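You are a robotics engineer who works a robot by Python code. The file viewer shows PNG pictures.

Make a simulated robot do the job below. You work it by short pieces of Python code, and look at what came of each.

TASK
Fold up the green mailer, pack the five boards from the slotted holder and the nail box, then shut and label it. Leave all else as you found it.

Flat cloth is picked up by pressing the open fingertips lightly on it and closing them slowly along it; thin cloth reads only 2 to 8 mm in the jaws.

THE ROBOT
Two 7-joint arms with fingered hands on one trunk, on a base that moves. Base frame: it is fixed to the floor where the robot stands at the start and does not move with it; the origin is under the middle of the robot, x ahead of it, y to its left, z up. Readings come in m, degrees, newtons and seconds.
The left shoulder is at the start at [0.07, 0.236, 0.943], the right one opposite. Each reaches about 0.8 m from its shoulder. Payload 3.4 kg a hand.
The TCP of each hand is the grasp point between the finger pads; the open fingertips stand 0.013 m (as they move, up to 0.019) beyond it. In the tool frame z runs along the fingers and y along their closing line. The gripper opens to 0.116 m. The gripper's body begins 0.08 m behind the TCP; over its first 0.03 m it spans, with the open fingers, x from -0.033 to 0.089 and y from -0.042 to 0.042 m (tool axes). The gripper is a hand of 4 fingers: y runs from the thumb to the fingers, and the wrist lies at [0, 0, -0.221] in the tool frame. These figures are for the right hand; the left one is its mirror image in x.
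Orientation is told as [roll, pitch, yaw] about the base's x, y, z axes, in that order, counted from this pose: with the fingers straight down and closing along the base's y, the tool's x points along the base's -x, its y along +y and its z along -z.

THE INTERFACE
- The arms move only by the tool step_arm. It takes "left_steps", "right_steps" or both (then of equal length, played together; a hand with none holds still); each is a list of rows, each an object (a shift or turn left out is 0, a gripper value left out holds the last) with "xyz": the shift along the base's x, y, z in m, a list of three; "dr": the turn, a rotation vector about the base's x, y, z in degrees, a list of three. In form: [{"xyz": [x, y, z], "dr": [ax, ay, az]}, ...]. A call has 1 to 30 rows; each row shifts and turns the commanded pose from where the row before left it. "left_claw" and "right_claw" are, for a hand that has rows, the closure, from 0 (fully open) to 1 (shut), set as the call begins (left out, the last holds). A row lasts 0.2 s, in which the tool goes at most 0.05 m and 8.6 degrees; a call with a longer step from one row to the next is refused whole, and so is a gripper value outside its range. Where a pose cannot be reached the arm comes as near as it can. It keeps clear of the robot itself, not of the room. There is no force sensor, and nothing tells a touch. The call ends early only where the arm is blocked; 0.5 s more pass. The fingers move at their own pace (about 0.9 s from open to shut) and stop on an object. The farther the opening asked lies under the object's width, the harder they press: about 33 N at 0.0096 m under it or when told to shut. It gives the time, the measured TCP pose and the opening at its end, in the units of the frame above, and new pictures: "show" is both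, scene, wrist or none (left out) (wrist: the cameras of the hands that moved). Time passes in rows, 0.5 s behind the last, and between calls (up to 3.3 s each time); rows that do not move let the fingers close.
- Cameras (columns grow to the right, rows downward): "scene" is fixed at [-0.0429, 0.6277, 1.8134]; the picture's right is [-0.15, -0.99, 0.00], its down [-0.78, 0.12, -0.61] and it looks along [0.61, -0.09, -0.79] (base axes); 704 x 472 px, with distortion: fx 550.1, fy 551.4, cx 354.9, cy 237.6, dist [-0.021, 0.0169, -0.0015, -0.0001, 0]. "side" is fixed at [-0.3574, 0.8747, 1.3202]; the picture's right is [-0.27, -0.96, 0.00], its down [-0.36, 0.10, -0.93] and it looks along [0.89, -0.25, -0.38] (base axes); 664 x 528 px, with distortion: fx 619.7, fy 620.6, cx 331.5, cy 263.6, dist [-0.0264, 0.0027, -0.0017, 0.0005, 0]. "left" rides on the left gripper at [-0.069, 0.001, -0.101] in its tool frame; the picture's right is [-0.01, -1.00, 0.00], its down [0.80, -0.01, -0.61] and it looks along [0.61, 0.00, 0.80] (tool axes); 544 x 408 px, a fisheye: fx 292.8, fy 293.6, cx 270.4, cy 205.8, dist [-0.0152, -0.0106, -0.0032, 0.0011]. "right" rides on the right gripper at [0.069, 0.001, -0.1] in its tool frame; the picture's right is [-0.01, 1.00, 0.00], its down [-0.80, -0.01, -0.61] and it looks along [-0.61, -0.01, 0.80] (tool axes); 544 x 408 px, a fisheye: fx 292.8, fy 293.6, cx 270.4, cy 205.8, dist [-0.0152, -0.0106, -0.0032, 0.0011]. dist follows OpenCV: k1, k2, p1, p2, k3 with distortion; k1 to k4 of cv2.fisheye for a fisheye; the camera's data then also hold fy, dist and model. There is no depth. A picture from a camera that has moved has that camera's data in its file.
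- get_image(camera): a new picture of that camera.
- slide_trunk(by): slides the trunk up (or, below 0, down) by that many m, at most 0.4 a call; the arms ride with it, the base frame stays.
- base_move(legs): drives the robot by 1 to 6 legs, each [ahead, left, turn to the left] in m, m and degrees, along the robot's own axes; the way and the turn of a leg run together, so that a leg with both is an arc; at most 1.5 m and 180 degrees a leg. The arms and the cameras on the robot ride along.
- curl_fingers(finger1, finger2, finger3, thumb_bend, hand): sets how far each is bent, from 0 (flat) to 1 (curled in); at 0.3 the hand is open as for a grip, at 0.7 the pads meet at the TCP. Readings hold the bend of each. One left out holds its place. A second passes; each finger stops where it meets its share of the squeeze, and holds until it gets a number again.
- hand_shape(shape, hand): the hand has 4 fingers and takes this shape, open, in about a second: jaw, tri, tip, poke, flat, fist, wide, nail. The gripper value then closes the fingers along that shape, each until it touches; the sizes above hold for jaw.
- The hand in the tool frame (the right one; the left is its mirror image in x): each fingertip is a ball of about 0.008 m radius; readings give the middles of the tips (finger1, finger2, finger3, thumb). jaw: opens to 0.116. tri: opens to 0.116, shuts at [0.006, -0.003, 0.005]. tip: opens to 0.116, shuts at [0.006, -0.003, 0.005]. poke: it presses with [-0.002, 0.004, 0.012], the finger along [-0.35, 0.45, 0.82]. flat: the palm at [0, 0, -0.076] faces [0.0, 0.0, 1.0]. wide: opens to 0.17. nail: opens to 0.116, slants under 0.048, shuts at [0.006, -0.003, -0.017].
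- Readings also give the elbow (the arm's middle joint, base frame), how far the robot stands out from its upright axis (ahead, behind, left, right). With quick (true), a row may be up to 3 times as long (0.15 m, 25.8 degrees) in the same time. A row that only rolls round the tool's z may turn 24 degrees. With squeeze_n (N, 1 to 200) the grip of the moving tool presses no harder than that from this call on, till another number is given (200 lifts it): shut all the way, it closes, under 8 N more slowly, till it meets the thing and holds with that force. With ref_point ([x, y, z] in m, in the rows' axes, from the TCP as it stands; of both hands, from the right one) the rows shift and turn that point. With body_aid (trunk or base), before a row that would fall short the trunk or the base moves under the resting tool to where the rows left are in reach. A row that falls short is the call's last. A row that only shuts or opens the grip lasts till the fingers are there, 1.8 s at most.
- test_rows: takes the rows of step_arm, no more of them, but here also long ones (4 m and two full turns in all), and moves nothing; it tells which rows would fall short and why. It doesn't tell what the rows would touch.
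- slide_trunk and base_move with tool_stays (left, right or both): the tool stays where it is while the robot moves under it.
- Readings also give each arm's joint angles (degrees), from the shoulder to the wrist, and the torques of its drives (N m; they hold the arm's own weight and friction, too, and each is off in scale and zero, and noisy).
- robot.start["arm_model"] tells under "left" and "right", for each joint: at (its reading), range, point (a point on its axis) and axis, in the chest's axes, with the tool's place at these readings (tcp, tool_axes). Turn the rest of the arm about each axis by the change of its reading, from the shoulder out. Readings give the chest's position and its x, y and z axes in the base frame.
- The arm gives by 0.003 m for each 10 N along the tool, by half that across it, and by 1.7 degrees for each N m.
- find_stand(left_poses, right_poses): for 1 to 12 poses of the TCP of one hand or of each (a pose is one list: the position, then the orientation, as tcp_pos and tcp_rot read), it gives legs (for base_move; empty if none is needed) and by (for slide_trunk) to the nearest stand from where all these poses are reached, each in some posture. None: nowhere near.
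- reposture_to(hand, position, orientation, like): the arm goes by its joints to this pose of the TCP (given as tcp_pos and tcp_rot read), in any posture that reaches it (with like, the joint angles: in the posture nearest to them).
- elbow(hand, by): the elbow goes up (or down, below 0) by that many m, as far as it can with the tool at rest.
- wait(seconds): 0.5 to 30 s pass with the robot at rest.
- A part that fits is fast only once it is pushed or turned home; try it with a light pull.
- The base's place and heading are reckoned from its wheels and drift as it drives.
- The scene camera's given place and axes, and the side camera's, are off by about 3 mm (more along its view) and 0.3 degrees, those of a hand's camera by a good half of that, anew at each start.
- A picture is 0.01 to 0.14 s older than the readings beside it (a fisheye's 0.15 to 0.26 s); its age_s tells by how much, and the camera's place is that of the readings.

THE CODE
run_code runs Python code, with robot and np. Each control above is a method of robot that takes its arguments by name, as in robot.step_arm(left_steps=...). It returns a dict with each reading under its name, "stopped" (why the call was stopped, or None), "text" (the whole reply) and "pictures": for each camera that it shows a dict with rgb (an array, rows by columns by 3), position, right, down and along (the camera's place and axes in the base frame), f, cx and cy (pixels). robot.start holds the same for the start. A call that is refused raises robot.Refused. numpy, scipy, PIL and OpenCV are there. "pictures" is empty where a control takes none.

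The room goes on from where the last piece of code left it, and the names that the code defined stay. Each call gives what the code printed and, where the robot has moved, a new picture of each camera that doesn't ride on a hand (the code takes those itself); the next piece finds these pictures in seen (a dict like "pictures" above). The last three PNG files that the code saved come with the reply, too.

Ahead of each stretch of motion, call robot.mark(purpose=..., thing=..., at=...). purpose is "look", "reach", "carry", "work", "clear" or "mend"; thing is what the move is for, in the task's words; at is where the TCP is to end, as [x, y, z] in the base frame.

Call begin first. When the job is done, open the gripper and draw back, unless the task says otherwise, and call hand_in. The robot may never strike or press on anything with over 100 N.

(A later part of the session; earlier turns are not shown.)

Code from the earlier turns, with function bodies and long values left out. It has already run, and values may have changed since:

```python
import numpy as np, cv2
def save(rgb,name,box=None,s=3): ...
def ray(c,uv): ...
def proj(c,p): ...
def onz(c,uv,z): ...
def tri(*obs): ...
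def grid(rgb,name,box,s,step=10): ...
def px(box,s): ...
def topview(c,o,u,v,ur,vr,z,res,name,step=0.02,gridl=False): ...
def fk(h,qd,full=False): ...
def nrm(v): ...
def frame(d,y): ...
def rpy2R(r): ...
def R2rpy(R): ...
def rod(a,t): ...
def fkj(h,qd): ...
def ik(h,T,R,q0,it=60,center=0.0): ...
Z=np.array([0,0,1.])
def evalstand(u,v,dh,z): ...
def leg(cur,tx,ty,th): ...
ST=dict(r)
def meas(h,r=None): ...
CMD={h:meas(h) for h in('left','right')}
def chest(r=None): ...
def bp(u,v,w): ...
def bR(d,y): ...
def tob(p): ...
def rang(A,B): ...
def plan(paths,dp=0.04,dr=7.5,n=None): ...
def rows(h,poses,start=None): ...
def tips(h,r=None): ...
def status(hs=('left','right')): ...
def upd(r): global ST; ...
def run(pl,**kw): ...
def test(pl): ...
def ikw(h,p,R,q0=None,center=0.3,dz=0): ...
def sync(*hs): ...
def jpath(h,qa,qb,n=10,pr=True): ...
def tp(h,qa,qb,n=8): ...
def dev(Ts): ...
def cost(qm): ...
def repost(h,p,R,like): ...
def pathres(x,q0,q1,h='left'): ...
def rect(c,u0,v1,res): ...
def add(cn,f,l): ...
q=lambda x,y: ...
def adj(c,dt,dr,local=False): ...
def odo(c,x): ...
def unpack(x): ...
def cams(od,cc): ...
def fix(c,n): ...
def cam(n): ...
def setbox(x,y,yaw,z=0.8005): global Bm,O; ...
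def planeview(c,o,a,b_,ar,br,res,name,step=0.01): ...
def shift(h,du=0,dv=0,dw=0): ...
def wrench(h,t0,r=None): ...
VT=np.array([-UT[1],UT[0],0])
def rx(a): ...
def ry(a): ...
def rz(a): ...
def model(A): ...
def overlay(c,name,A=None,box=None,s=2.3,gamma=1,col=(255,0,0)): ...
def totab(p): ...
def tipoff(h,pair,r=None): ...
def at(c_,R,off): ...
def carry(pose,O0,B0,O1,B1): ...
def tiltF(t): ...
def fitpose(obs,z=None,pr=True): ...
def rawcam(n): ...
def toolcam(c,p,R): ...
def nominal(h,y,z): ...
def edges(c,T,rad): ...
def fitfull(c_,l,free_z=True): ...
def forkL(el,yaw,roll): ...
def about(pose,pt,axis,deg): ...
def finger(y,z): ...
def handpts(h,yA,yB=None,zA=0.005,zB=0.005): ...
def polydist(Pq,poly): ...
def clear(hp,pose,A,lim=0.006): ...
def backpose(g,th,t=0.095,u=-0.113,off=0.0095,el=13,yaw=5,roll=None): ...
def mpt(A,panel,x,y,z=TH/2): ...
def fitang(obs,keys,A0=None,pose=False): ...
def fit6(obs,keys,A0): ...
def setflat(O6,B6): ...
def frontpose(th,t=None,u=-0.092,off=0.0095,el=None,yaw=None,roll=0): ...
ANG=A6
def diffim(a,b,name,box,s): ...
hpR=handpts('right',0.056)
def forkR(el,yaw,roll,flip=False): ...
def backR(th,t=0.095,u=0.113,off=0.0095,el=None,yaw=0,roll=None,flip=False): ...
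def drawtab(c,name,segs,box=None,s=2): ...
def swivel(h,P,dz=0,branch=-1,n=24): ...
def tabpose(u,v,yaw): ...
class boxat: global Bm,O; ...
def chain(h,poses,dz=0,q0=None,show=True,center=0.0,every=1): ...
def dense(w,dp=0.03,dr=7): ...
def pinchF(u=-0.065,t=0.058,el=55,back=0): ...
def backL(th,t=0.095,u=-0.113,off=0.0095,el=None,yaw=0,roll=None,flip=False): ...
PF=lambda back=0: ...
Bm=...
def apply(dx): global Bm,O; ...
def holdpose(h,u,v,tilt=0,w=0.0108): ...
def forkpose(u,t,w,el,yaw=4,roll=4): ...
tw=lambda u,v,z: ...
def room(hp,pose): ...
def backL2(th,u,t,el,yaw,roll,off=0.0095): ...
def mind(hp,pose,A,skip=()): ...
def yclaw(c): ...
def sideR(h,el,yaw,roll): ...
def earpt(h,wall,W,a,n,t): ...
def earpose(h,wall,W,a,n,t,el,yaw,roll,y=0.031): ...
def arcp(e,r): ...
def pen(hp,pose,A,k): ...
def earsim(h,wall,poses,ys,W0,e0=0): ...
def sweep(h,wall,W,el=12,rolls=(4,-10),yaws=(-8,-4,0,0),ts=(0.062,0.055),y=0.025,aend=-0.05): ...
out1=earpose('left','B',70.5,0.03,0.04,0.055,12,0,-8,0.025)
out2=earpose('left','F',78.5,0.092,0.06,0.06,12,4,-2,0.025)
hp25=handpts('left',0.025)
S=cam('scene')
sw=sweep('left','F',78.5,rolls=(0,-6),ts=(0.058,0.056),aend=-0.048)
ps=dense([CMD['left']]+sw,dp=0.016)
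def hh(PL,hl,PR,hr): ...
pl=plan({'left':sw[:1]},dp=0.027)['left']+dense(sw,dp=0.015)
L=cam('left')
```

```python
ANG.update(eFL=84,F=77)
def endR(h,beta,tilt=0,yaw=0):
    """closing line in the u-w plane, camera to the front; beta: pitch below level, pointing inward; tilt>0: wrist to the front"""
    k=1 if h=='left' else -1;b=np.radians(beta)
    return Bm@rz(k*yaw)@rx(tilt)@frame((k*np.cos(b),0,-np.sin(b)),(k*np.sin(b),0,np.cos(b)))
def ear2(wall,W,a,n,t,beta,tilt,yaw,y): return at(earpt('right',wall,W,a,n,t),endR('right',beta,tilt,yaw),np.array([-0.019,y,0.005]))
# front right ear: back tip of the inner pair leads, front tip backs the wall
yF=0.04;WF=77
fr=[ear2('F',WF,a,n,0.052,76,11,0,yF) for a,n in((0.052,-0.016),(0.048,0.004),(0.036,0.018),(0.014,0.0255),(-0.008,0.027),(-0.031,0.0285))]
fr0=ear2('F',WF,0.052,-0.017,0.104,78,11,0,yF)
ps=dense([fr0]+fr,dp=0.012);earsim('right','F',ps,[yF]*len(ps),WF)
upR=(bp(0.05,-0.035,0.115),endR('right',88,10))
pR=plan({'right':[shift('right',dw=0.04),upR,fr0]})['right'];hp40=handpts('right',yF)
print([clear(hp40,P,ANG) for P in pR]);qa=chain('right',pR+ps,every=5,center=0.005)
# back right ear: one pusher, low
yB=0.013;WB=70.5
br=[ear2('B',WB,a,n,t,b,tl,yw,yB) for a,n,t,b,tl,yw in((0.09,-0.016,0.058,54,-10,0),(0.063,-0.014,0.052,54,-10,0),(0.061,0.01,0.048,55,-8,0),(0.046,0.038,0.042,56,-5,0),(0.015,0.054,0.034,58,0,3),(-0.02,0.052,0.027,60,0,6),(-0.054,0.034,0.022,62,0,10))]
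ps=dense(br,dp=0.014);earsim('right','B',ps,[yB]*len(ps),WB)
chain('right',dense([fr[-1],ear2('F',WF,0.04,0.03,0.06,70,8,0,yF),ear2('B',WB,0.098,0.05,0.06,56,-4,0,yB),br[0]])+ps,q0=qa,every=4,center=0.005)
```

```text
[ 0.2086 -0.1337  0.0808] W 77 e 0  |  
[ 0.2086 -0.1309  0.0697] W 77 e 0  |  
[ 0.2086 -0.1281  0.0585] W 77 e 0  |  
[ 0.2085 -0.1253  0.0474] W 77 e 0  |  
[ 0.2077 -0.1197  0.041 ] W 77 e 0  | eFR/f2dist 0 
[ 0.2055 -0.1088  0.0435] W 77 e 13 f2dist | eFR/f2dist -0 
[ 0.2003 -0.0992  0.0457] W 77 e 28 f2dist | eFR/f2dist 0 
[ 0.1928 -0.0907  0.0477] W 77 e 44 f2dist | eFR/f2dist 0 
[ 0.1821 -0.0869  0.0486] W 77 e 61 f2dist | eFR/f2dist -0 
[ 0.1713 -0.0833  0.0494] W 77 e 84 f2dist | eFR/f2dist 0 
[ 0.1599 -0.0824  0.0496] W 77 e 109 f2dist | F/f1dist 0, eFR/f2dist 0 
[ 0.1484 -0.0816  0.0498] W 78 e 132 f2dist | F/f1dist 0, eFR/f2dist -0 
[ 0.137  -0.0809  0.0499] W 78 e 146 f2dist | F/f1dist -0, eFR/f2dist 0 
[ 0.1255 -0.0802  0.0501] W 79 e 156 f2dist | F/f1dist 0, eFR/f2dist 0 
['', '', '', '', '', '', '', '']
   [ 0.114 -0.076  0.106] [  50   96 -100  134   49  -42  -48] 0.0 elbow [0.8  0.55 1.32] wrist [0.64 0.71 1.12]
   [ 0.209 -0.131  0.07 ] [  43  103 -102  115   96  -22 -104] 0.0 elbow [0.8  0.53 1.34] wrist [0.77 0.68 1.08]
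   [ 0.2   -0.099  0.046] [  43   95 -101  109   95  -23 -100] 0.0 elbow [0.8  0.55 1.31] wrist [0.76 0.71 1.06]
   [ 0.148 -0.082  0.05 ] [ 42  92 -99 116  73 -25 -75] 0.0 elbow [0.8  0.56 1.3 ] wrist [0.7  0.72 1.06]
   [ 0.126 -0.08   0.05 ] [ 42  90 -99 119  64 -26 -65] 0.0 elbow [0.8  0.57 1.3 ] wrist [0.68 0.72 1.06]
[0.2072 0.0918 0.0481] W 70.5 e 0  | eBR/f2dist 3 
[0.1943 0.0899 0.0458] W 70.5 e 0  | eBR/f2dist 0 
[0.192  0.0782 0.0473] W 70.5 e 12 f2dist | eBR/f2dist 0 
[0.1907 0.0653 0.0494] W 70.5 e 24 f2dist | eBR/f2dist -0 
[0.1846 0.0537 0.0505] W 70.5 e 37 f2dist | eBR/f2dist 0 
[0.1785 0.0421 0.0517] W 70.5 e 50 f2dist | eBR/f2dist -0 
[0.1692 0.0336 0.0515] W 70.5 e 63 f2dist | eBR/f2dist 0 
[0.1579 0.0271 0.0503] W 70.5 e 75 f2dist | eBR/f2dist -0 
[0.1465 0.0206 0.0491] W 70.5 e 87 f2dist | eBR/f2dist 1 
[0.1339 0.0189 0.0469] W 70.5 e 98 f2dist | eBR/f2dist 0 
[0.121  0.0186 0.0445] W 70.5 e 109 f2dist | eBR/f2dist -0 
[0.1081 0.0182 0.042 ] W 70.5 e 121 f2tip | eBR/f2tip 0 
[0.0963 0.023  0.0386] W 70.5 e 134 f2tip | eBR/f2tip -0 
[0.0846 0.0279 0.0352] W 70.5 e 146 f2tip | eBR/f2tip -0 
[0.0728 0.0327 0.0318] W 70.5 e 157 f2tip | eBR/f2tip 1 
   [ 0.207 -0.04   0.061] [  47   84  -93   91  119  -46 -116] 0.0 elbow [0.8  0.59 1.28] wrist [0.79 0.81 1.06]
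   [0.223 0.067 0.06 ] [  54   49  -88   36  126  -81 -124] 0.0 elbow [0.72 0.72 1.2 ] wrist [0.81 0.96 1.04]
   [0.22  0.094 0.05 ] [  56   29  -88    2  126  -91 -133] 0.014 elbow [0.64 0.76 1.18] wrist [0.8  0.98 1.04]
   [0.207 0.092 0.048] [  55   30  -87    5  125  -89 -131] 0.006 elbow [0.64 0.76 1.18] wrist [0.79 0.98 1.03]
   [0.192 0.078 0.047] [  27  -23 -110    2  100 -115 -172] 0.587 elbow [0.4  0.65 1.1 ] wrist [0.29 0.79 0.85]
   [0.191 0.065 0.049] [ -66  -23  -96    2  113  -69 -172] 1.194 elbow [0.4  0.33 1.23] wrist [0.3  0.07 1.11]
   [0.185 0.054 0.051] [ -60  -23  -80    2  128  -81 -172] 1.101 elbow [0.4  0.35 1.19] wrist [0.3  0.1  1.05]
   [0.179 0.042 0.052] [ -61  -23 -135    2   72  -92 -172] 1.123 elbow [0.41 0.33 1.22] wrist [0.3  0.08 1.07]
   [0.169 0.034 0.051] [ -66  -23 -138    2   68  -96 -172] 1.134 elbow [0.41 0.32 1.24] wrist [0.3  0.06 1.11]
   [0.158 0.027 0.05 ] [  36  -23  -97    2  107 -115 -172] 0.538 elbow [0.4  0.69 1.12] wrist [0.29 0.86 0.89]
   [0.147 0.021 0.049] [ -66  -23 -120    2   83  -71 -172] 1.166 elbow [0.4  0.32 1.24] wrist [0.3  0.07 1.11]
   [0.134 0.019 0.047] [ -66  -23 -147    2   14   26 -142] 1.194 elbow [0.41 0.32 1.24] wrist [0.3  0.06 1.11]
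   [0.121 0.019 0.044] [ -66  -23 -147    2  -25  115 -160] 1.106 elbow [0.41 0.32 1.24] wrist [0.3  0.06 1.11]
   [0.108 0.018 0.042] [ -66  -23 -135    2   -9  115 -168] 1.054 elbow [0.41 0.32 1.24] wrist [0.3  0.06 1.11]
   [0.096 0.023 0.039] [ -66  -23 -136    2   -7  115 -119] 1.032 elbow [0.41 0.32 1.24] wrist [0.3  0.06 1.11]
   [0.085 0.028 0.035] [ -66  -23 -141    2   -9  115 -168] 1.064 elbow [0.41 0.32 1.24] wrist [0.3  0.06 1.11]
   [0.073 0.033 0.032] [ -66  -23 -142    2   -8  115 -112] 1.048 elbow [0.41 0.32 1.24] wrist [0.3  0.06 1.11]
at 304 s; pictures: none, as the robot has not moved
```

```python
def swing(h,q0,P,dz,by):
    c,C=chest();c=c+dz*Z;q_=ikw(h,P[0],P[1],q0,0,dz)[0];z0=fkj(h,q_)[2][3][2]
    for k in range(200):
        t,r,ps,J=fkj(h,q_)
        if (ps[3][2]-z0)/by>=1:break
        nv=np.linalg.svd(J)[2][-1];g=fkj(h,q_+nv*0.5)[2][3][2]-ps[3][2]
        if abs(g)<2e-5:break
        q_=ikw(h,P[0],P[1],q_+nv*np.sign(g*by),0,dz)[0]
    return q_
fr=[ear2('F',WF,a,n,0.054,82,7,0,yF) for a,n in((0.052,-0.017),(0.048,0.003),(0.036,0.017),(0.014,0.0245),(-0.008,0.026),(-0.029,0.0275))]
fr0=ear2('F',WF,0.052,-0.018,0.102,83,7,0,yF)
psF=dense([fr0]+fr,dp=0.012);earsim('right','F',psF[3:],[yF]*len(psF),WF)
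br=[ear2('B',WB,a,n,t,b,tl,yw,yB) for a,n,t,b,tl,yw in((0.09,-0.018,0.058,56,-6,10),(0.063,-0.016,0.052,56,-6,10),(0.061,0.01,0.048,56,-5,10),(0.046,0.038,0.042,57,-3,10),(0.015,0.054,0.034,58,0,10),(-0.02,0.052,0.027,60,0,10),(-0.052,0.037,0.022,62,0,10))]
psB=dense(br,dp=0.014);earsim('right','B',psB[::2],[yB]*len(psB),WB)
pR=plan({'right':[shift('right',dw=0.04),upR,fr0]})['right']
for dz,by in ((0,0.0),(-0.06,0.0),(-0.06,0.04),(-0.06,0.07)):
    print('trunk',dz,'elbow',by);q0=ikw('right',*CMD['right'],None,0,dz)[0]
    if by:q0=swing('right',q0,CMD['right'],dz,by)
    qa=chain('right',[CMD['right']]+pR+psF,dz=dz,q0=q0,every=7,center=0.003)
    chain('right',dense([fr[-1],ear2('F',WF,0.04,0.03,0.06,70,5,3,yF),ear2('B',WB,0.096,0.05,0.06,57,-4,10,yB),br[0]])+psB,dz=dz,q0=qa,every=6,center=0.003)
```

```text
[ 0.2088 -0.1263  0.0486] W 77 e 0  | eFR/f2dist 4 
[ 0.2068 -0.116   0.0496] W 77 e 9 f2dist | eFR/f2dist 0 
[ 0.2036 -0.1051  0.0521] W 77 e 24 f2dist | eFR/f2dist 0 
[ 0.1959 -0.0963  0.0541] W 77 e 40 f2dist | eFR/f2dist -0 
[ 0.186  -0.0906  0.0554] W 77 e 59 f2dist | eFR/f2dist -0 
[ 0.1748 -0.0869  0.0563] W 77 e 82 f2dist | eFR/f2dist -0 
[ 0.1632 -0.0851  0.0567] W 77 e 107 f2dist | F/f1dist -0, eFR/f1dist -0 
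[ 0.1514 -0.0843  0.0569] W 78 e 131 f2dist | F/f1dist -0, eFR/f2dist -0 
[ 0.1396 -0.0835  0.0571] W 79 e 147 f2dist | F/f1dist 0, eFR/f2dist -0 
[ 0.1278 -0.0826  0.0573] W 79 e 155 f2dist | F/f1dist -0, eFR/f2dist -0 
[0.2031 0.0916 0.0465] W 70.5 e 0  |  
[0.1885 0.0763 0.0463] W 70.5 e 13 f2dist | eBR/f2dist -0 
[0.1806 0.0507 0.05  ] W 70.5 e 39 f2dist | eBR/f2dist -0 
[0.1637 0.0304 0.0509] W 70.5 e 66 f2dist | eBR/f2dist 0 
[0.1396 0.0178 0.0484] W 70.5 e 66  | eBR/f3tip 1 
[0.1125 0.0175 0.0432] W 70.5 e 92 f3tip | eBR/f3tip 0 
[0.0872 0.025  0.0364] W 70.5 e 142 f2tip | eBR/f2tip -0 
trunk 0 elbow 0.0
   [ 0.146 -0.097  0.103] [  49  100 -101  132   55  -40  -56] 0.0 elbow [0.8  0.53 1.33] wrist [0.67 0.71 1.12]
   [ 0.207 -0.116  0.05 ] [  45   97 -103  114   75  -28  -80] 0.0 elbow [0.8  0.55 1.32] wrist [0.74 0.71 1.07]
   [ 0.14  -0.083  0.057] [  46   90 -100  122   58  -36  -57] 0.0 elbow [0.8  0.57 1.3 ] wrist [0.67 0.73 1.08]
   [ 0.128 -0.083  0.057] [  45   89 -100  123   55  -37  -53] 0.0 elbow [0.8  0.57 1.3 ] wrist [0.66 0.72 1.08]
   [0.219 0.015 0.071] [  52   73  -93   74  128  -59 -112] 0.0 elbow [0.78 0.64 1.26] wrist [0.81 0.87 1.06]
   [0.188 0.076 0.046] [  52   56  -90   55  129  -65 -111] 0.0 elbow [0.74 0.69 1.21] wrist [0.78 0.93 1.03]
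   [0.14  0.018 0.048] [  48   73  -93   87  122  -45 -102] 0.0 elbow [0.78 0.63 1.25] wrist [0.73 0.85 1.04]
   [0.075 0.03  0.033] [ 51  67 -97  95 104 -38 -80] 0.0 elbow [0.77 0.65 1.23] wrist [0.65 0.85 1.03]
trunk -0.06 elbow 0.0
   [ 0.051 -0.036  0.115] [ 59  86 -93 144  53 -66 -34] 0.007 elbow [0.8  0.59 1.23] wrist [0.56 0.74 1.13]
   [ 0.083 -0.056  0.111] [ 58  95 -94 144  55 -59 -42] 0.008 elbow [0.8  0.55 1.26] wrist [0.59 0.73 1.13]
   [ 0.146 -0.097  0.103] [ 55 110 -96 141  66 -47 -64] 0.0 elbow [0.8 0.5 1.3] wrist [0.67 0.71 1.12]
   [ 0.207 -0.116  0.05 ] [  51  107 -101  123   80  -36  -85] 0.0 elbow [0.8  0.51 1.29] wrist [0.74 0.71 1.07]
   [ 0.14  -0.083  0.057] [ 52 100 -98 131  65 -43 -63] 0.0 elbow [0.8  0.53 1.27] wrist [0.67 0.73 1.08]
   [ 0.128 -0.083  0.057] [ 52  99 -98 133  63 -44 -59] 0.0 elbow [0.8  0.54 1.27] wrist [0.66 0.72 1.08]
   [0.219 0.015 0.071] [  58   81  -91   84  124  -64 -105] 0.0 elbow [0.8  0.61 1.22] wrist [0.81 0.87 1.06]
   [0.188 0.076 0.046] [  58   66  -90   69  126  -67 -102] 0.0 elbow [0.77 0.67 1.19] wrist [0.78 0.93 1.03]
   [0.14  0.018 0.048] [ 54  81 -92  98 118 -50 -95] 0.0 elbow [0.8  0.61 1.22] wrist [0.73 0.85 1.04]
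   [0.075 0.03  0.033] [ 55  75 -94 105 101 -44 -74] 0.0 elbow [0.79 0.63 1.2 ] wrist [0.65 0.85 1.03]
trunk -0.06 elbow 0.04
   [ 0.051 -0.036  0.115] [  92   85 -127  144   53  -64  -32] 0.007 elbow [0.8  0.6  1.25] wrist [0.56 0.74 1.13]
   [ 0.083 -0.056  0.111] [  91   97 -127  144   55  -62  -45] 0.008 elbow [0.8  0.54 1.24] wrist [0.59 0.73 1.13]
   [ 0.146 -0.097  0.103] [  88  115 -123  141   64  -58  -70] 0.0 elbow [0.79 0.46 1.25] wrist [0.67 0.71 1.12]
   [ 0.207 -0.116  0.05 ] [  84  112 -126  123   75  -47  -88] 0.0 elbow [0.79 0.47 1.25] wrist [0.74 0.71 1.07]
   [ 0.14  -0.083  0.057] [  82  102 -125  131   64  -48  -66] 0.0 elbow [0.8  0.51 1.25] wrist [0.67 0.73 1.08]
   [ 0.128 -0.083  0.057] [  81  101 -125  133   62  -48  -62] 0.0 elbow [0.8  0.52 1.25] wrist [0.66 0.72 1.08]
   [0.219 0.015 0.071] [  83   80 -120   84  130  -61 -107] 0.0 elbow [0.79 0.62 1.24] wrist [0.81 0.87 1.06]
   [0.188 0.076 0.046] [  76   64 -116   69  139  -62 -108] 0.0 elbow [0.76 0.69 1.21] wrist [0.78 0.93 1.03]
   [0.14  0.018 0.048] [  77   80 -117   98  123  -47  -97] 0.0 elbow [0.79 0.62 1.23] wrist [0.73 0.85 1.04]
   [0.075 0.03  0.033] [  77   73 -119  105  108  -39  -76] 0.0 elbow [0.78 0.65 1.22] wrist [0.65 0.85 1.03]
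trunk -0.06 elbow 0.07
   [ 0.051 -0.036  0.115] [ 108   83 -143  144   53  -62  -30] 0.008 elbow [0.8  0.61 1.26] wrist [0.56 0.75 1.13]
   [ 0.083 -0.056  0.111] [ 107   99 -142  144   54  -64  -46] 0.008 elbow [0.8  0.54 1.23] wrist [0.59 0.73 1.13]
   [ 0.146 -0.097  0.103] [ 101  120 -133  141   62  -65  -74] 0.0 elbow [0.78 0.44 1.22] wrist [0.67 0.71 1.12]
   [ 0.207 -0.116  0.05 ] [  96  117 -135  123   73  -53  -91] 0.0 elbow [0.78 0.45 1.23] wrist [0.74 0.71 1.07]
   [ 0.14  -0.083  0.057] [  92  105 -135  131   64  -51  -68] 0.0 elbow [0.8  0.5  1.24] wrist [0.67 0.73 1.08]
   [ 0.128 -0.083  0.057] [  92  103 -135  133   62  -50  -64] 0.0 elbow [0.8  0.51 1.24] wrist [0.66 0.72 1.08]
   [0.219 0.015 0.071] [  91   79 -130   84  132  -60 -109] 0.0 elbow [0.79 0.63 1.24] wrist [0.81 0.87 1.06]
   [0.188 0.076 0.046] [  80   63 -122   69  143  -61 -109] 0.0 elbow [0.76 0.69 1.22] wrist [0.78 0.93 1.03]
   [0.14  0.018 0.048] [  82   79 -124   98  125  -46  -98] 0.0 elbow [0.79 0.62 1.24] wrist [0.73 0.85 1.04]
   [0.075 0.03  0.033] [  81   72 -124  105  109  -37  -76] 0.0 elbow [0.78 0.66 1.23] wrist [0.65 0.85 1.03]
at 304 s; pictures: none, as the robot has not moved
```

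```python
def post(h,q_,dz=0):
    """clearance of the right upper arm and elbow from the shelf"""
    c,C=chest();ps=fkj(h,q_)[2];a,b,w=[totab(C@ps[i]+c) for i in (1,3,5)];P_=np.vstack([np.linspace(a,b,12),np.linspace(b,w,12)])
    return round(1000*(np.hypot(np.maximum(0.62-P_[:,0],0),np.maximum(P_[:,1]-0.51,0)).min()-0.055))
def chain(h,poses,dz=0,q0=None,show=True,center=0.003,every=1):
    q_=np.array(ST[h+'_joint angles'] if q0 is None else q0,float);m=999
    for i,P in enumerate(poses):
        q1,e,el,wr=ikw(h,P[0],P[1],q_,center,dz)
        if e<0.02:q_=q1
        if h=='right':m=min(m,post(h,q_))
        if show and (i%every==every-1 or i==len(poses)-1 or e>0.002): print('  ',tob(P[0]).round(3),np.round(q_).astype(int),np.round(e,3),'elbow',el.round(2),'wrist',wr.round(2),('shelf %d'%m) if h=='right' else '');m=999
    return q_
print('now',post('right',ST['right_joint angles']))
On,Bn=tabpose(0.435,0.824,20);WF=82;yB=0.013
def earway(wall,W,tilts,yaws,betas,pre):
    T=[(0.063,-0.016,0.052),(0.061,0.01,0.048),(0.046,0.038,0.042),(0.015,0.054,0.036),(-0.02,0.052,0.03),(-0.048,0.040,0.027)]
    R=lambda i:endR('right',np.interp(i,[0,5],betas),np.interp(i,[0,3],tilts),np.interp(i,[0,5],yaws))
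    off=np.array([0.019 if wall=='B' else -0.019,yB,0.005])*np.array([-1,1,1]) if wall=='B' else np.array([0.019,yB,0.005])
    return [at(earpt('right',wall,W,*pre),R(0),off)]+[at(earpt('right',wall,W,*x),R(i),off) for i,x in enumerate(T)]
with boxat(On,Bn):
    frw=earway('F',WF,(3,0),(0,-6),(68,70),(0.07,-0.017,0.10))
    brw=earway('B',WB,(-6,0),(14,10),(57,62),(0.088,-0.018,0.06))
    mid=ear2('B',WB,0.095,0.055,0.062,58,-3,12,yB)
wait_=(frw[0][0]+0.012*Z,frw[0][1])
pR=plan({'right':[shift('right',dv=0.012,dw=0.035),(bp(0.06,0.01,0.105),endR('right',84,3)),wait_]})['right']
print([clear(hpR,P,ANG) for P in pR]);qa=chain('right',pR,every=2)
with boxat(On,Bn):
    sv=dict(ANG);ANG['F']=WF
    ps=dense(frw,dp=0.012);qa=chain('right',ps,q0=qa,every=5);earsim('right','F',ps[2:],[yB]*99,WF)
    qa=chain('right',dense([frw[-1],frw[-3],mid,brw[0]]),q0=qa,every=3)
    ps=dense(brw,dp=0.012);qa=chain('right',ps,q0=qa,every=5);earsim('right','B',ps,[yB]*99,WB);ANG.update(sv)
```

```text
now 21
['', '', '', '', '', '']
   [ 0.043 -0.     0.076] [ 54  68 -98 123  49 -58 -34] 0.0 elbow [0.77 0.66 1.24] wrist [0.54 0.79 1.1 ] shelf 19
   [ 0.099 -0.003  0.107] [ 59  80 -96 118  76 -54 -64] 0.0 elbow [0.79 0.62 1.28] wrist [0.62 0.82 1.12] shelf 7
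   [ 0.17  -0.027  0.111] [  58   87  -95  104  105  -54 -105] 0.0 elbow [0.8  0.59 1.3 ] wrist [0.74 0.83 1.12] shelf -1
   [ 0.193 -0.073  0.051] [  54   76  -97   94  105  -49 -106] 0.0 elbow [0.79 0.63 1.26] wrist [0.72 0.84 1.06] shelf 2
   [ 0.168 -0.023  0.048] [  56   66  -96   89  101  -53 -100] 0.0 elbow [0.77 0.67 1.24] wrist [0.67 0.89 1.05] shelf 13
   [ 0.113 -0.011  0.039] [ 57  61 -98  93  94 -52 -89] 0.0 elbow [0.75 0.68 1.23] wrist [0.62 0.88 1.05] shelf 24
   [ 0.08  -0.022  0.034] [  56   60 -100   98   88  -50  -82] 0.0 elbow [0.75 0.68 1.23] wrist [0.59 0.86 1.04] shelf 27
[ 0.1954 -0.0847  0.0645] W 82 e 0  |  
[ 0.1937 -0.0829  0.0531] W 82 e 0  | eFR/f1dist 3 
[ 0.1925 -0.0726  0.0512] W 82 e 7 f1dist | eFR/f1dist -0 
[ 0.1915 -0.0609  0.051 ] W 82 e 19 f1dist | eFR/f1dist -0 
[ 0.1879 -0.0501  0.0504] W 82 e 33 f1dist | eFR/f1dist 0 
[ 0.1824 -0.0398  0.0496] W 82 e 46 f1dist | eFR/f1dist 0 
[ 0.1769 -0.0295  0.0488] W 82 e 58 f1dist | eFR/f1dist 1 
[ 0.1677 -0.0229  0.0476] W 82 e 69 f1dist | eFR/f1dist -0 
[ 0.1574 -0.0173  0.0463] W 82 e 82 f1dist | eFR/f1dist 0 
[ 0.1472 -0.0118  0.045 ] W 82 e 93 f1dist | eFR/f1dist 0 
[ 0.136  -0.0104  0.0432] W 82 e 105 f1dist | eFR/f1dist 0 
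[ 0.1245 -0.0107  0.0412] W 82 e 116 f1dist | eFR/f1dist 0 
[ 0.113  -0.011   0.0392] W 82 e 126 f1dist | eFR/f1dist 0 
[ 0.1019 -0.0138  0.0374] W 82 e 135 f1dist | eFR/f1dist 0 
[ 0.0911 -0.018   0.0357] W 82 e 144 f1dist | eFR/f1dist 0 
[ 0.0804 -0.0223  0.034 ] W 82 e 152 f1dist | eFR/f1dist 0 
   [ 0.161 -0.002  0.052] [ 56  62 -95  84 104 -56 -99] 0.0 elbow [0.76 0.68 1.24] wrist [0.67 0.91 1.06] shelf 26
   [0.219 0.04  0.071] [  56   54  -88   58  122  -68 -108] 0.0 elbow [0.73 0.71 1.22] wrist [0.74 0.96 1.06] shelf 26
   [0.213 0.094 0.051] [  58   30  -87   20  124  -78 -117] 0.0 elbow [0.64 0.77 1.19] wrist [0.72 1.02 1.04] shelf 39
   [0.184 0.059 0.049] [  55   50  -88   58  120  -63 -104] 0.0 elbow [0.72 0.72 1.21] wrist [0.7  0.97 1.04] shelf 35
   [0.145 0.02  0.051] [ 53  61 -91  81 113 -52 -96] 0.0 elbow [0.75 0.68 1.23] wrist [0.67 0.91 1.04] shelf 26
   [0.089 0.025 0.041] [ 53  58 -94  88 103 -46 -84] 0.0 elbow [0.74 0.69 1.22] wrist [0.61 0.9  1.04] shelf 26
   [0.079 0.029 0.039] [ 53  56 -95  88 102 -46 -82] 0.0 elbow [0.74 0.69 1.21] wrist [0.6  0.9  1.03] shelf 30
[0.2021 0.0916 0.048 ] W 70.5 e 0  |  
[0.1911 0.0896 0.045 ] W 70.5 e 0  | eBR/f2dist 1 
[0.1876 0.0808 0.0456] W 70.5 e 8 f2dist | eBR/f2dist -0 
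[0.1868 0.0695 0.0476] W 70.5 e 20 f2dist | eBR/f2dist 1 
[0.184  0.0586 0.0492] W 70.5 e 31 f2dist | eBR/f2dist 1 
[0.1787 0.0484 0.0504] W 70.5 e 43 f2dist | eBR/f2dist 0 
[0.1734 0.0382 0.0516] W 70.5 e 54 f2dist | eBR/f2dist 0 
[0.1648 0.0312 0.0518] W 70.5 e 65 f2dist | eBR/f2dist 0 
[0.1546 0.0257 0.0515] W 70.5 e 76 f2dist | eBR/f2dist -0 
[0.1445 0.0201 0.0513] W 70.5 e 87 f2dist | eBR/f2dist 1 
[0.1336 0.0182 0.0499] W 70.5 e 97 f2dist | eBR/f2dist 1 
[0.1222 0.0182 0.0479] W 70.5 e 107 f2dist | eBR/f2dist 0 
[0.1108 0.0182 0.0459] W 70.5 e 117 f2dist | eBR/f2dist -0 
[0.0999 0.0207 0.0435] W 70.5 e 128 f2tip | eBR/f2tip -0 
[0.0894 0.0247 0.041 ] W 70.5 e 139 f2tip | eBR/f2tip -0 
[0.0788 0.0287 0.0385] W 70.5 e 149 f2tip | eBR/f2tip 0
at 304 s; pictures: none, as the robot has not moved
```

```python
o1=earpose('left','F',78.5,0.022,0.04,0.062,16,0,-6,0.025)
o2=(bp(-0.15,-0.118,0.118),sideR('left',42,0,6))
plL=plan({'left':[o1,o2]},dp=0.022)['left']
print([clear(hp25,P,ANG) for P in plL[3:]])
plR=[CMD['right']]*(len(plL)-2)+plan({'right':[shift('right',dw=0.03)]},n=2)['right']
robot.mark(purpose='clear',thing='front left ear of the green mailer',at=list(map(float,o2[0])))
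r=run({'left':plL,'right':plR})
print([l for l in r['text'].split('\n') if 'stand' in l or 'base' in l][:4])
robot.mark(purpose='reach',thing='right ears of the green mailer',at=list(map(float,CMD['right'][0]+0.04*VT)))
r=upd(robot.base_move(legs=[[0.04,0,0]]));sync('left','right')
print(r['text'][:300]);print(totab(chest()[0]));status()
L=cam('left');overlay(L,'l.png',gamma=.7);R_=cam('right');overlay(R_,'r.png',gamma=.8);S=cam('scene');overlay(S,'s.png',box=(280,100,460,280),s=6)
```

```text
['', '', '', '', '']
['stands out: [0.341, 0.263, 0.297, 0.538]']
time: 308.4
left_tcp_pos: [0.7078, 0.3324, 0.9153]
left_tcp_rot: [6.9, -47.7, -36.7]
left_opening: 0.0337
left_shape: jaw
left_bend: [0.59, 0.58, 0.59, 0.58]
left_fingertips: [[-0.0187, 0.025, 0.0032], [0.0196, 0.0255, 0.005], [0.0187, -0.0244, 0.0051], [-0.0182, -0.0258, 0.0049]]
left_joint angles:
[0.2939 0.52   1.3223]
left tcp [-0.1429 -0.0834  0.1148] err mm [0. 0. 0.] deg 0.0 open 0.0337 bend [0.59, 0.58, 0.59, 0.58] q [-50   0 -29 129  24 -61  12] elbow [0.07 0.39 1.13]
   tips [[(-126.3), (-60.6), (128.5)], [(-150.4), (-55.9), (99.0)], [(-153.3), (-105.6), (95.6)], [(-129.1), (-111.0), (122.9)]]
right tcp [0.0314 0.0139 0.0398] err mm [0. 0. 0.] deg 0.0 open 0.1004 bend [0.36, 0.36, 0.36, 0.36] q [  46   64 -101  123   31  -58  -21] elbow [0.76 0.7  1.22]
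   tips [[(-27.4), (-4.4), (31.2)], [(-27.5), (33.9), (38.8)], [(87.9), (33.4), (38.3)], [(88.5), (-3.0), (31.7)]]
at 308 s; pictures: scene, side, l.png, r.png, s.png
```

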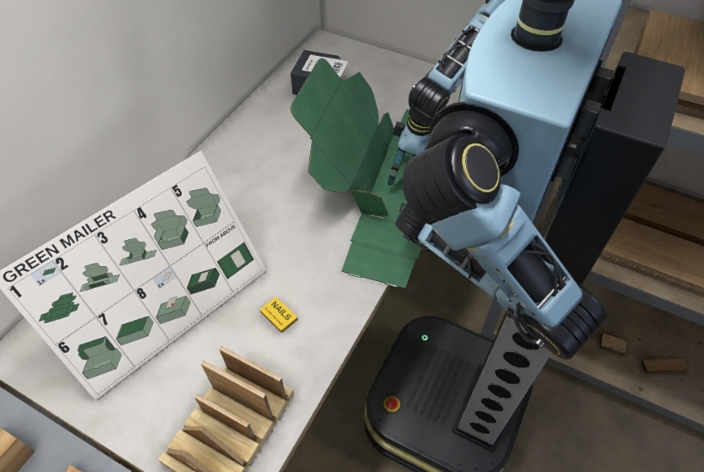

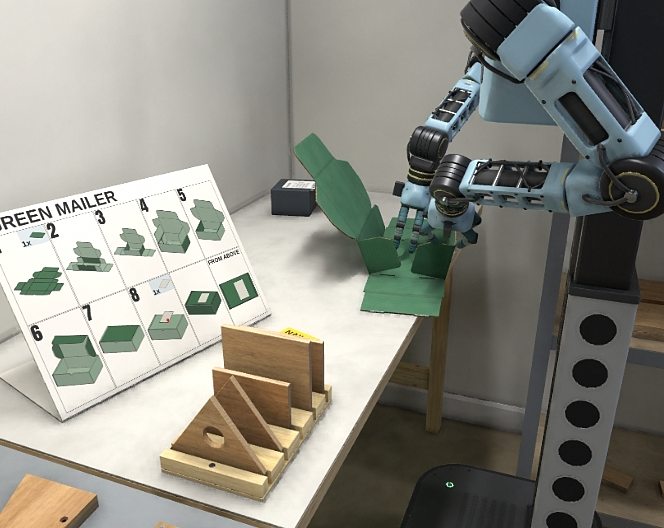

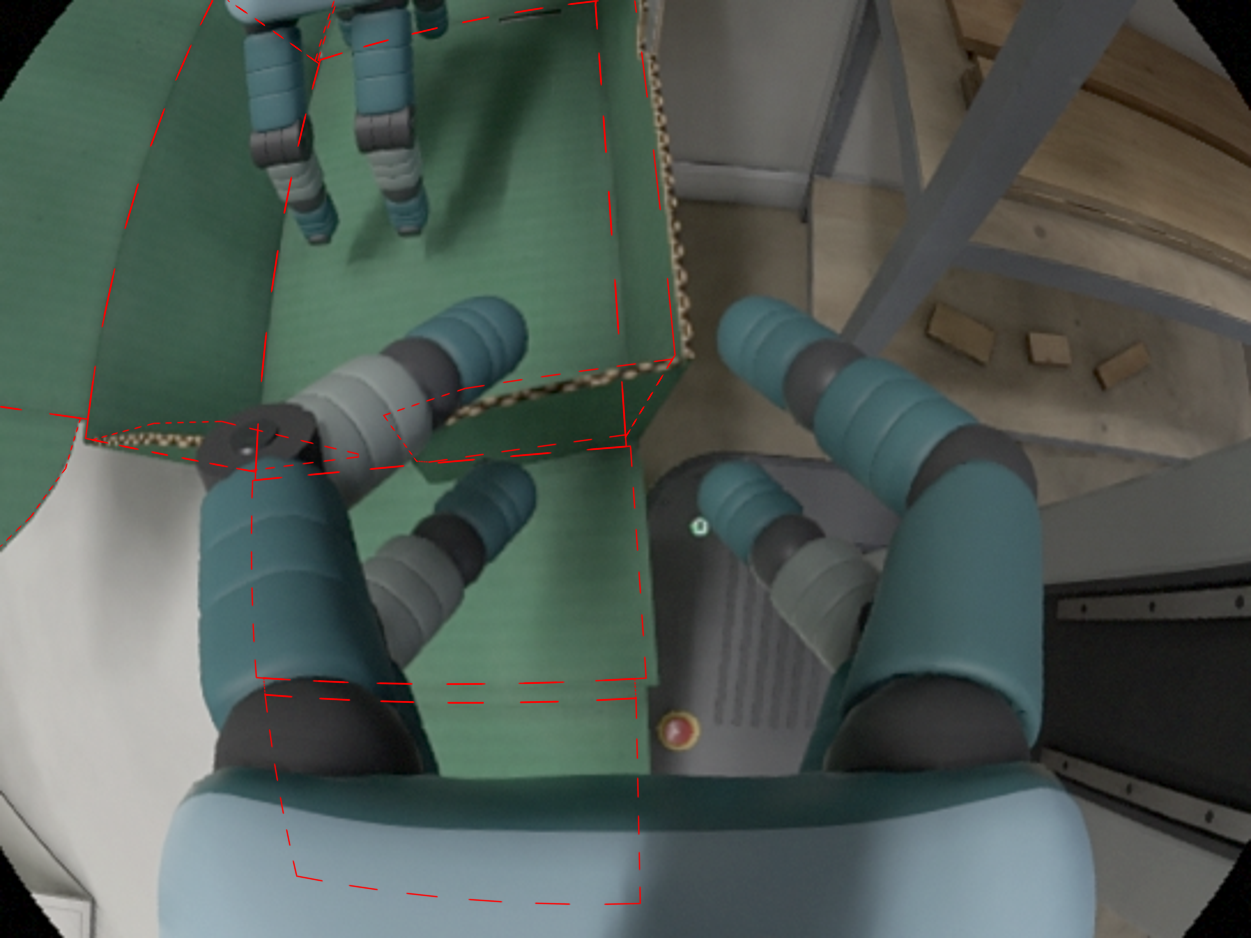

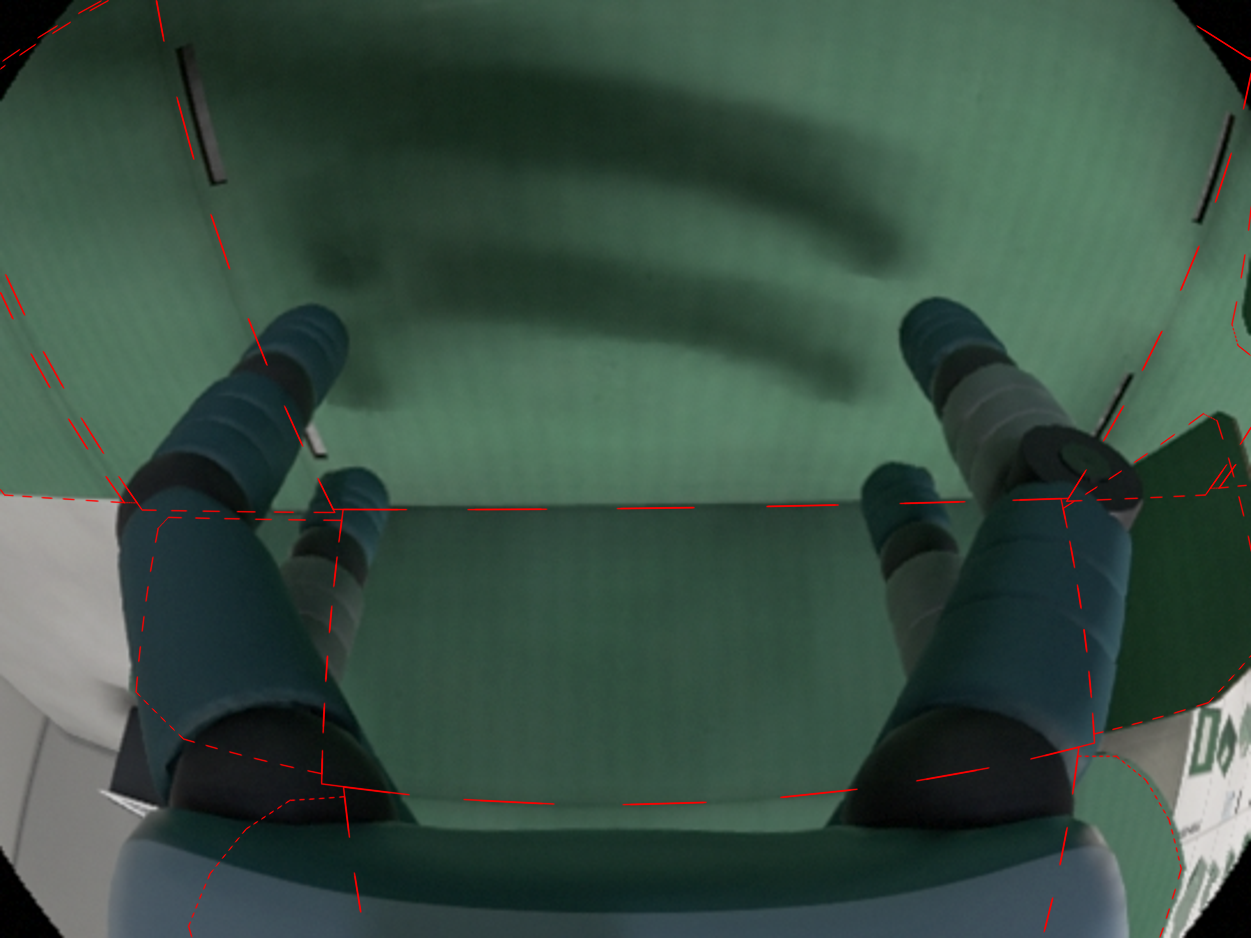

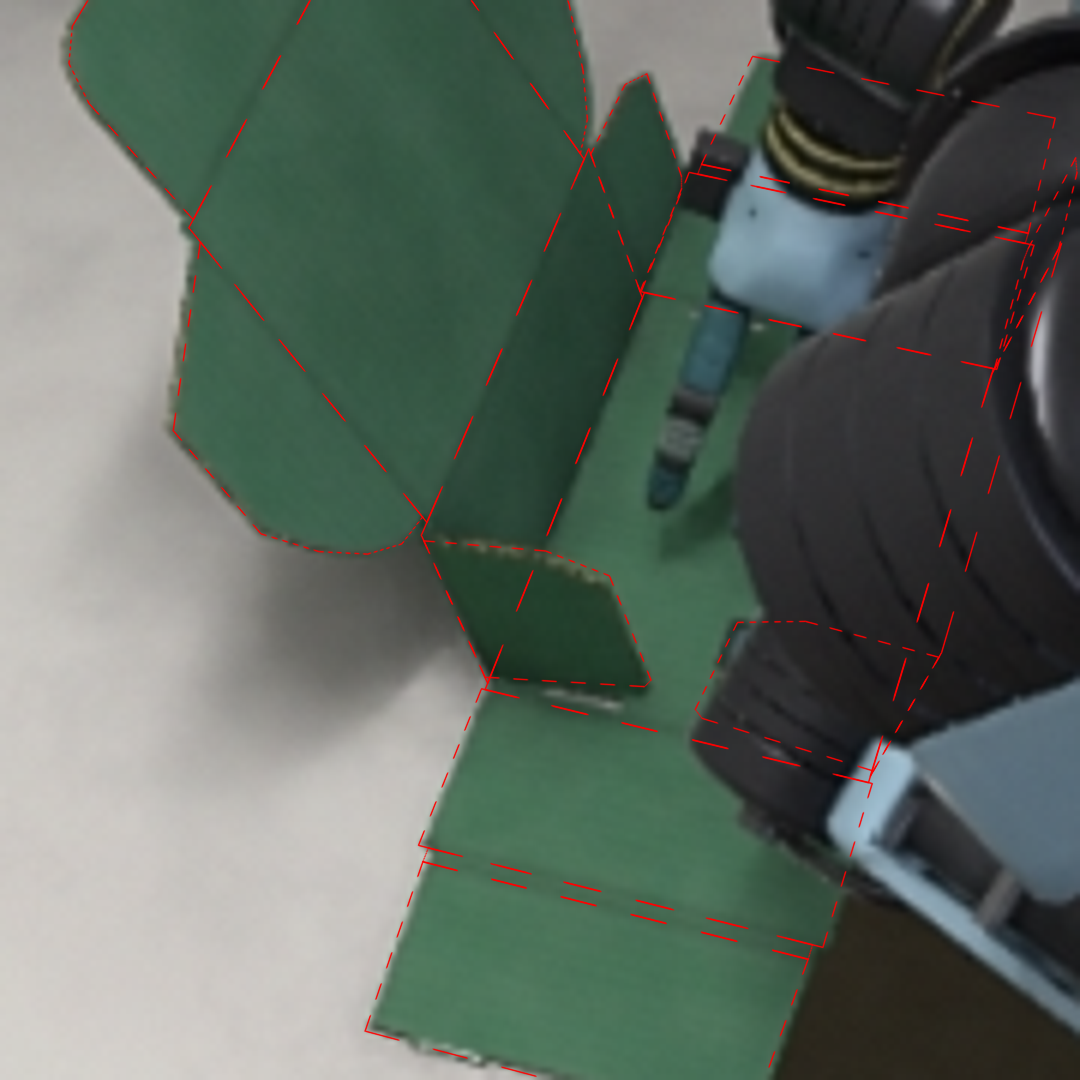

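```python
obs=[(R_,q(184,48),'base',(0.114,-0.058)),(R_,q(219,183),'base',(0.114,-0.025)),(R_,q(321,456),'base',(0.114,0.058)),(R_,q(1232,116),'base',(-0.114,-0.058)),(R_,q(1198,221),'base',(-0.114,-0.025)),(R_,q(1130,375),'base',(-0.114,0.025)),(L,q(657,686),'oL',(-0.2025,-0.08)),(L,q(685,362),'F',(-0.1165,-0.161,0.0014)),(L,q(430,483),'eFL',(-0.191,-0.084,0.0014))]
A,dx=fitang(obs,['F','eFL'],pose=True);ANG.update(A);apply(dx)
WF=round(ANG['F']);y22=0.022;hp22=handpts('left',y22)
f=lambda a,n,t,el=42:earpose('left','F',WF,a,n,t,el,0,8,y22)
way=[f(0.034,0.031,0.066),f(0.012,0.030,0.06),f(-0.015,0.031,0.058),f(-0.05,0.035,0.057)]
ps=dense([CMD['left']]+way,dp=0.014);earsim('left','F',ps,[y22]*99,WF,e0=int(ANG['eFL']))
HR=holdpose('right',0.031,-0.004,10,w=0.003);print(hh(way[-1],hp22,HR,hpR))
```

```text
{'F': np.float64(77.2), 'eFL': np.float64(78.3)} [-0.3 -3.1 -0.2] res [ 2.6 -2.   2.6 -0.3  1.8 -0.7 -1.5 -1.  -1.8  0.8 -0.6 -2.2 -1.8 -3.1 -0.  -2.7 -1.   0.2]
box at [0.4819 0.8008 0.8005] 10.2
[-0.1481 -0.081   0.1028] W 77 e 78  |  sheet/f2dist 317
[-0.1539 -0.0814  0.0908] W 77 e 78  |  sheet/f2dist 312
[-0.1597 -0.0817  0.0789] W 77 e 78  |  sheet/f2dist 306
[-0.1654 -0.0821  0.0669] W 77 e 78  |  sheet/f2dist 300
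[-0.1637 -0.0822  0.0583] W 77 e 78  |  sheet/f2dist 299
[-0.1508 -0.082   0.0548] W 77 e 78  | eFL/f1tip -0 sheet/f2dist 304
[-0.1377 -0.0814  0.0531] W 77 e 102 f1tip | eFL/f1tip -0 sheet/body 308
[-0.1245 -0.0807  0.0523] W 77 e 125 f1tip | F/thtip 3, eFL/f1tip -0 sheet/body 312
[-0.1113 -0.0795  0.052 ] W 77 e 140 f1tip | F/thtip 2, eFL/f1tip -0 sheet/wrist 316
[-0.0981 -0.0779  0.0519] W 77 e 149 f1tip | F/thtip 1, eFL/f1tip 0 sheet/wrist 317
[-0.0849 -0.0764  0.0519] W 78 e 155 f1tip | F/thtip 0, eFL/f1tip 0 sheet/wrist 318
f1tip-f1dist 45
at 308 s; pictures: none, as the robot has not moved
```

```python
way[-1]=f(-0.047,0.035,0.057)
plL=plan({'left':way[:1]},dp=0.018)['left']+dense(way,dp=0.016);plL+=[way[-1]]*6
plR=plan({'right':[holdpose('right',0.031,-0.004,10,w=0.013)]},n=1)['right']+[holdpose('right',0.031,-0.004,10,w=0.007),HR];plR+=[HR]*(len(plL)-len(plR))
robot.mark(purpose='mend',thing='front left ear of the green mailer',at=list(map(float,way[-1][0])))
r=run({'left':plL,'right':plR},left_claw=0.76)
L=cam('left');overlay(L,'l0.png',dict(ANG,eFL=153),gamma=.7)
back=[f(0.018,0.031,0.064,46),f(0.028,0.026,0.118,55)]
robot.mark(purpose='clear',thing='front left ear of the green mailer',at=list(map(float,back[-1][0])))
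r=run(plan({'left':back},dp=0.02))
status();ANG['eFL']=89
L=cam('left');overlay(L,'l.png',gamma=.7);D=cam('side');overlay(D,'d.png',box=(280,130,510,330),s=5)
```

```text
left tcp [-0.1654 -0.0958  0.1159] err mm [-0.1  3.1  2.1] deg 0.2 open 0.0283 bend [0.6, 0.6, 0.6, 0.6] q [-53   0 -36 134   3 -68  20] elbow [0.07 0.39 1.14]
   tips [[(-145.4), (-76.4), (123.8)], [(-174.9), (-70.5), (102.8)], [(-180.2), (-115.2), (98.9)], [(-151.2), (-120.2), (120.7)]]
right tcp [0.0299 0.0147 0.016 ] err mm [-1.1  0.9  4.8] deg 0.4 open 0.0992 bend [0.36, 0.36, 0.36, 0.36] q [  44   61 -101  119   30  -56  -21] elbow [0.75 0.7  1.21]
   tips [[(-27.9), (-3.5), (7.4)], [(-28.9), (34.6), (14.3)], [(86.5), (34.3), (14.7)], [(87.9), (-2.9), (8.2)]]
at 315 s; pictures: scene, side, l0.png, l.png, d.png
```

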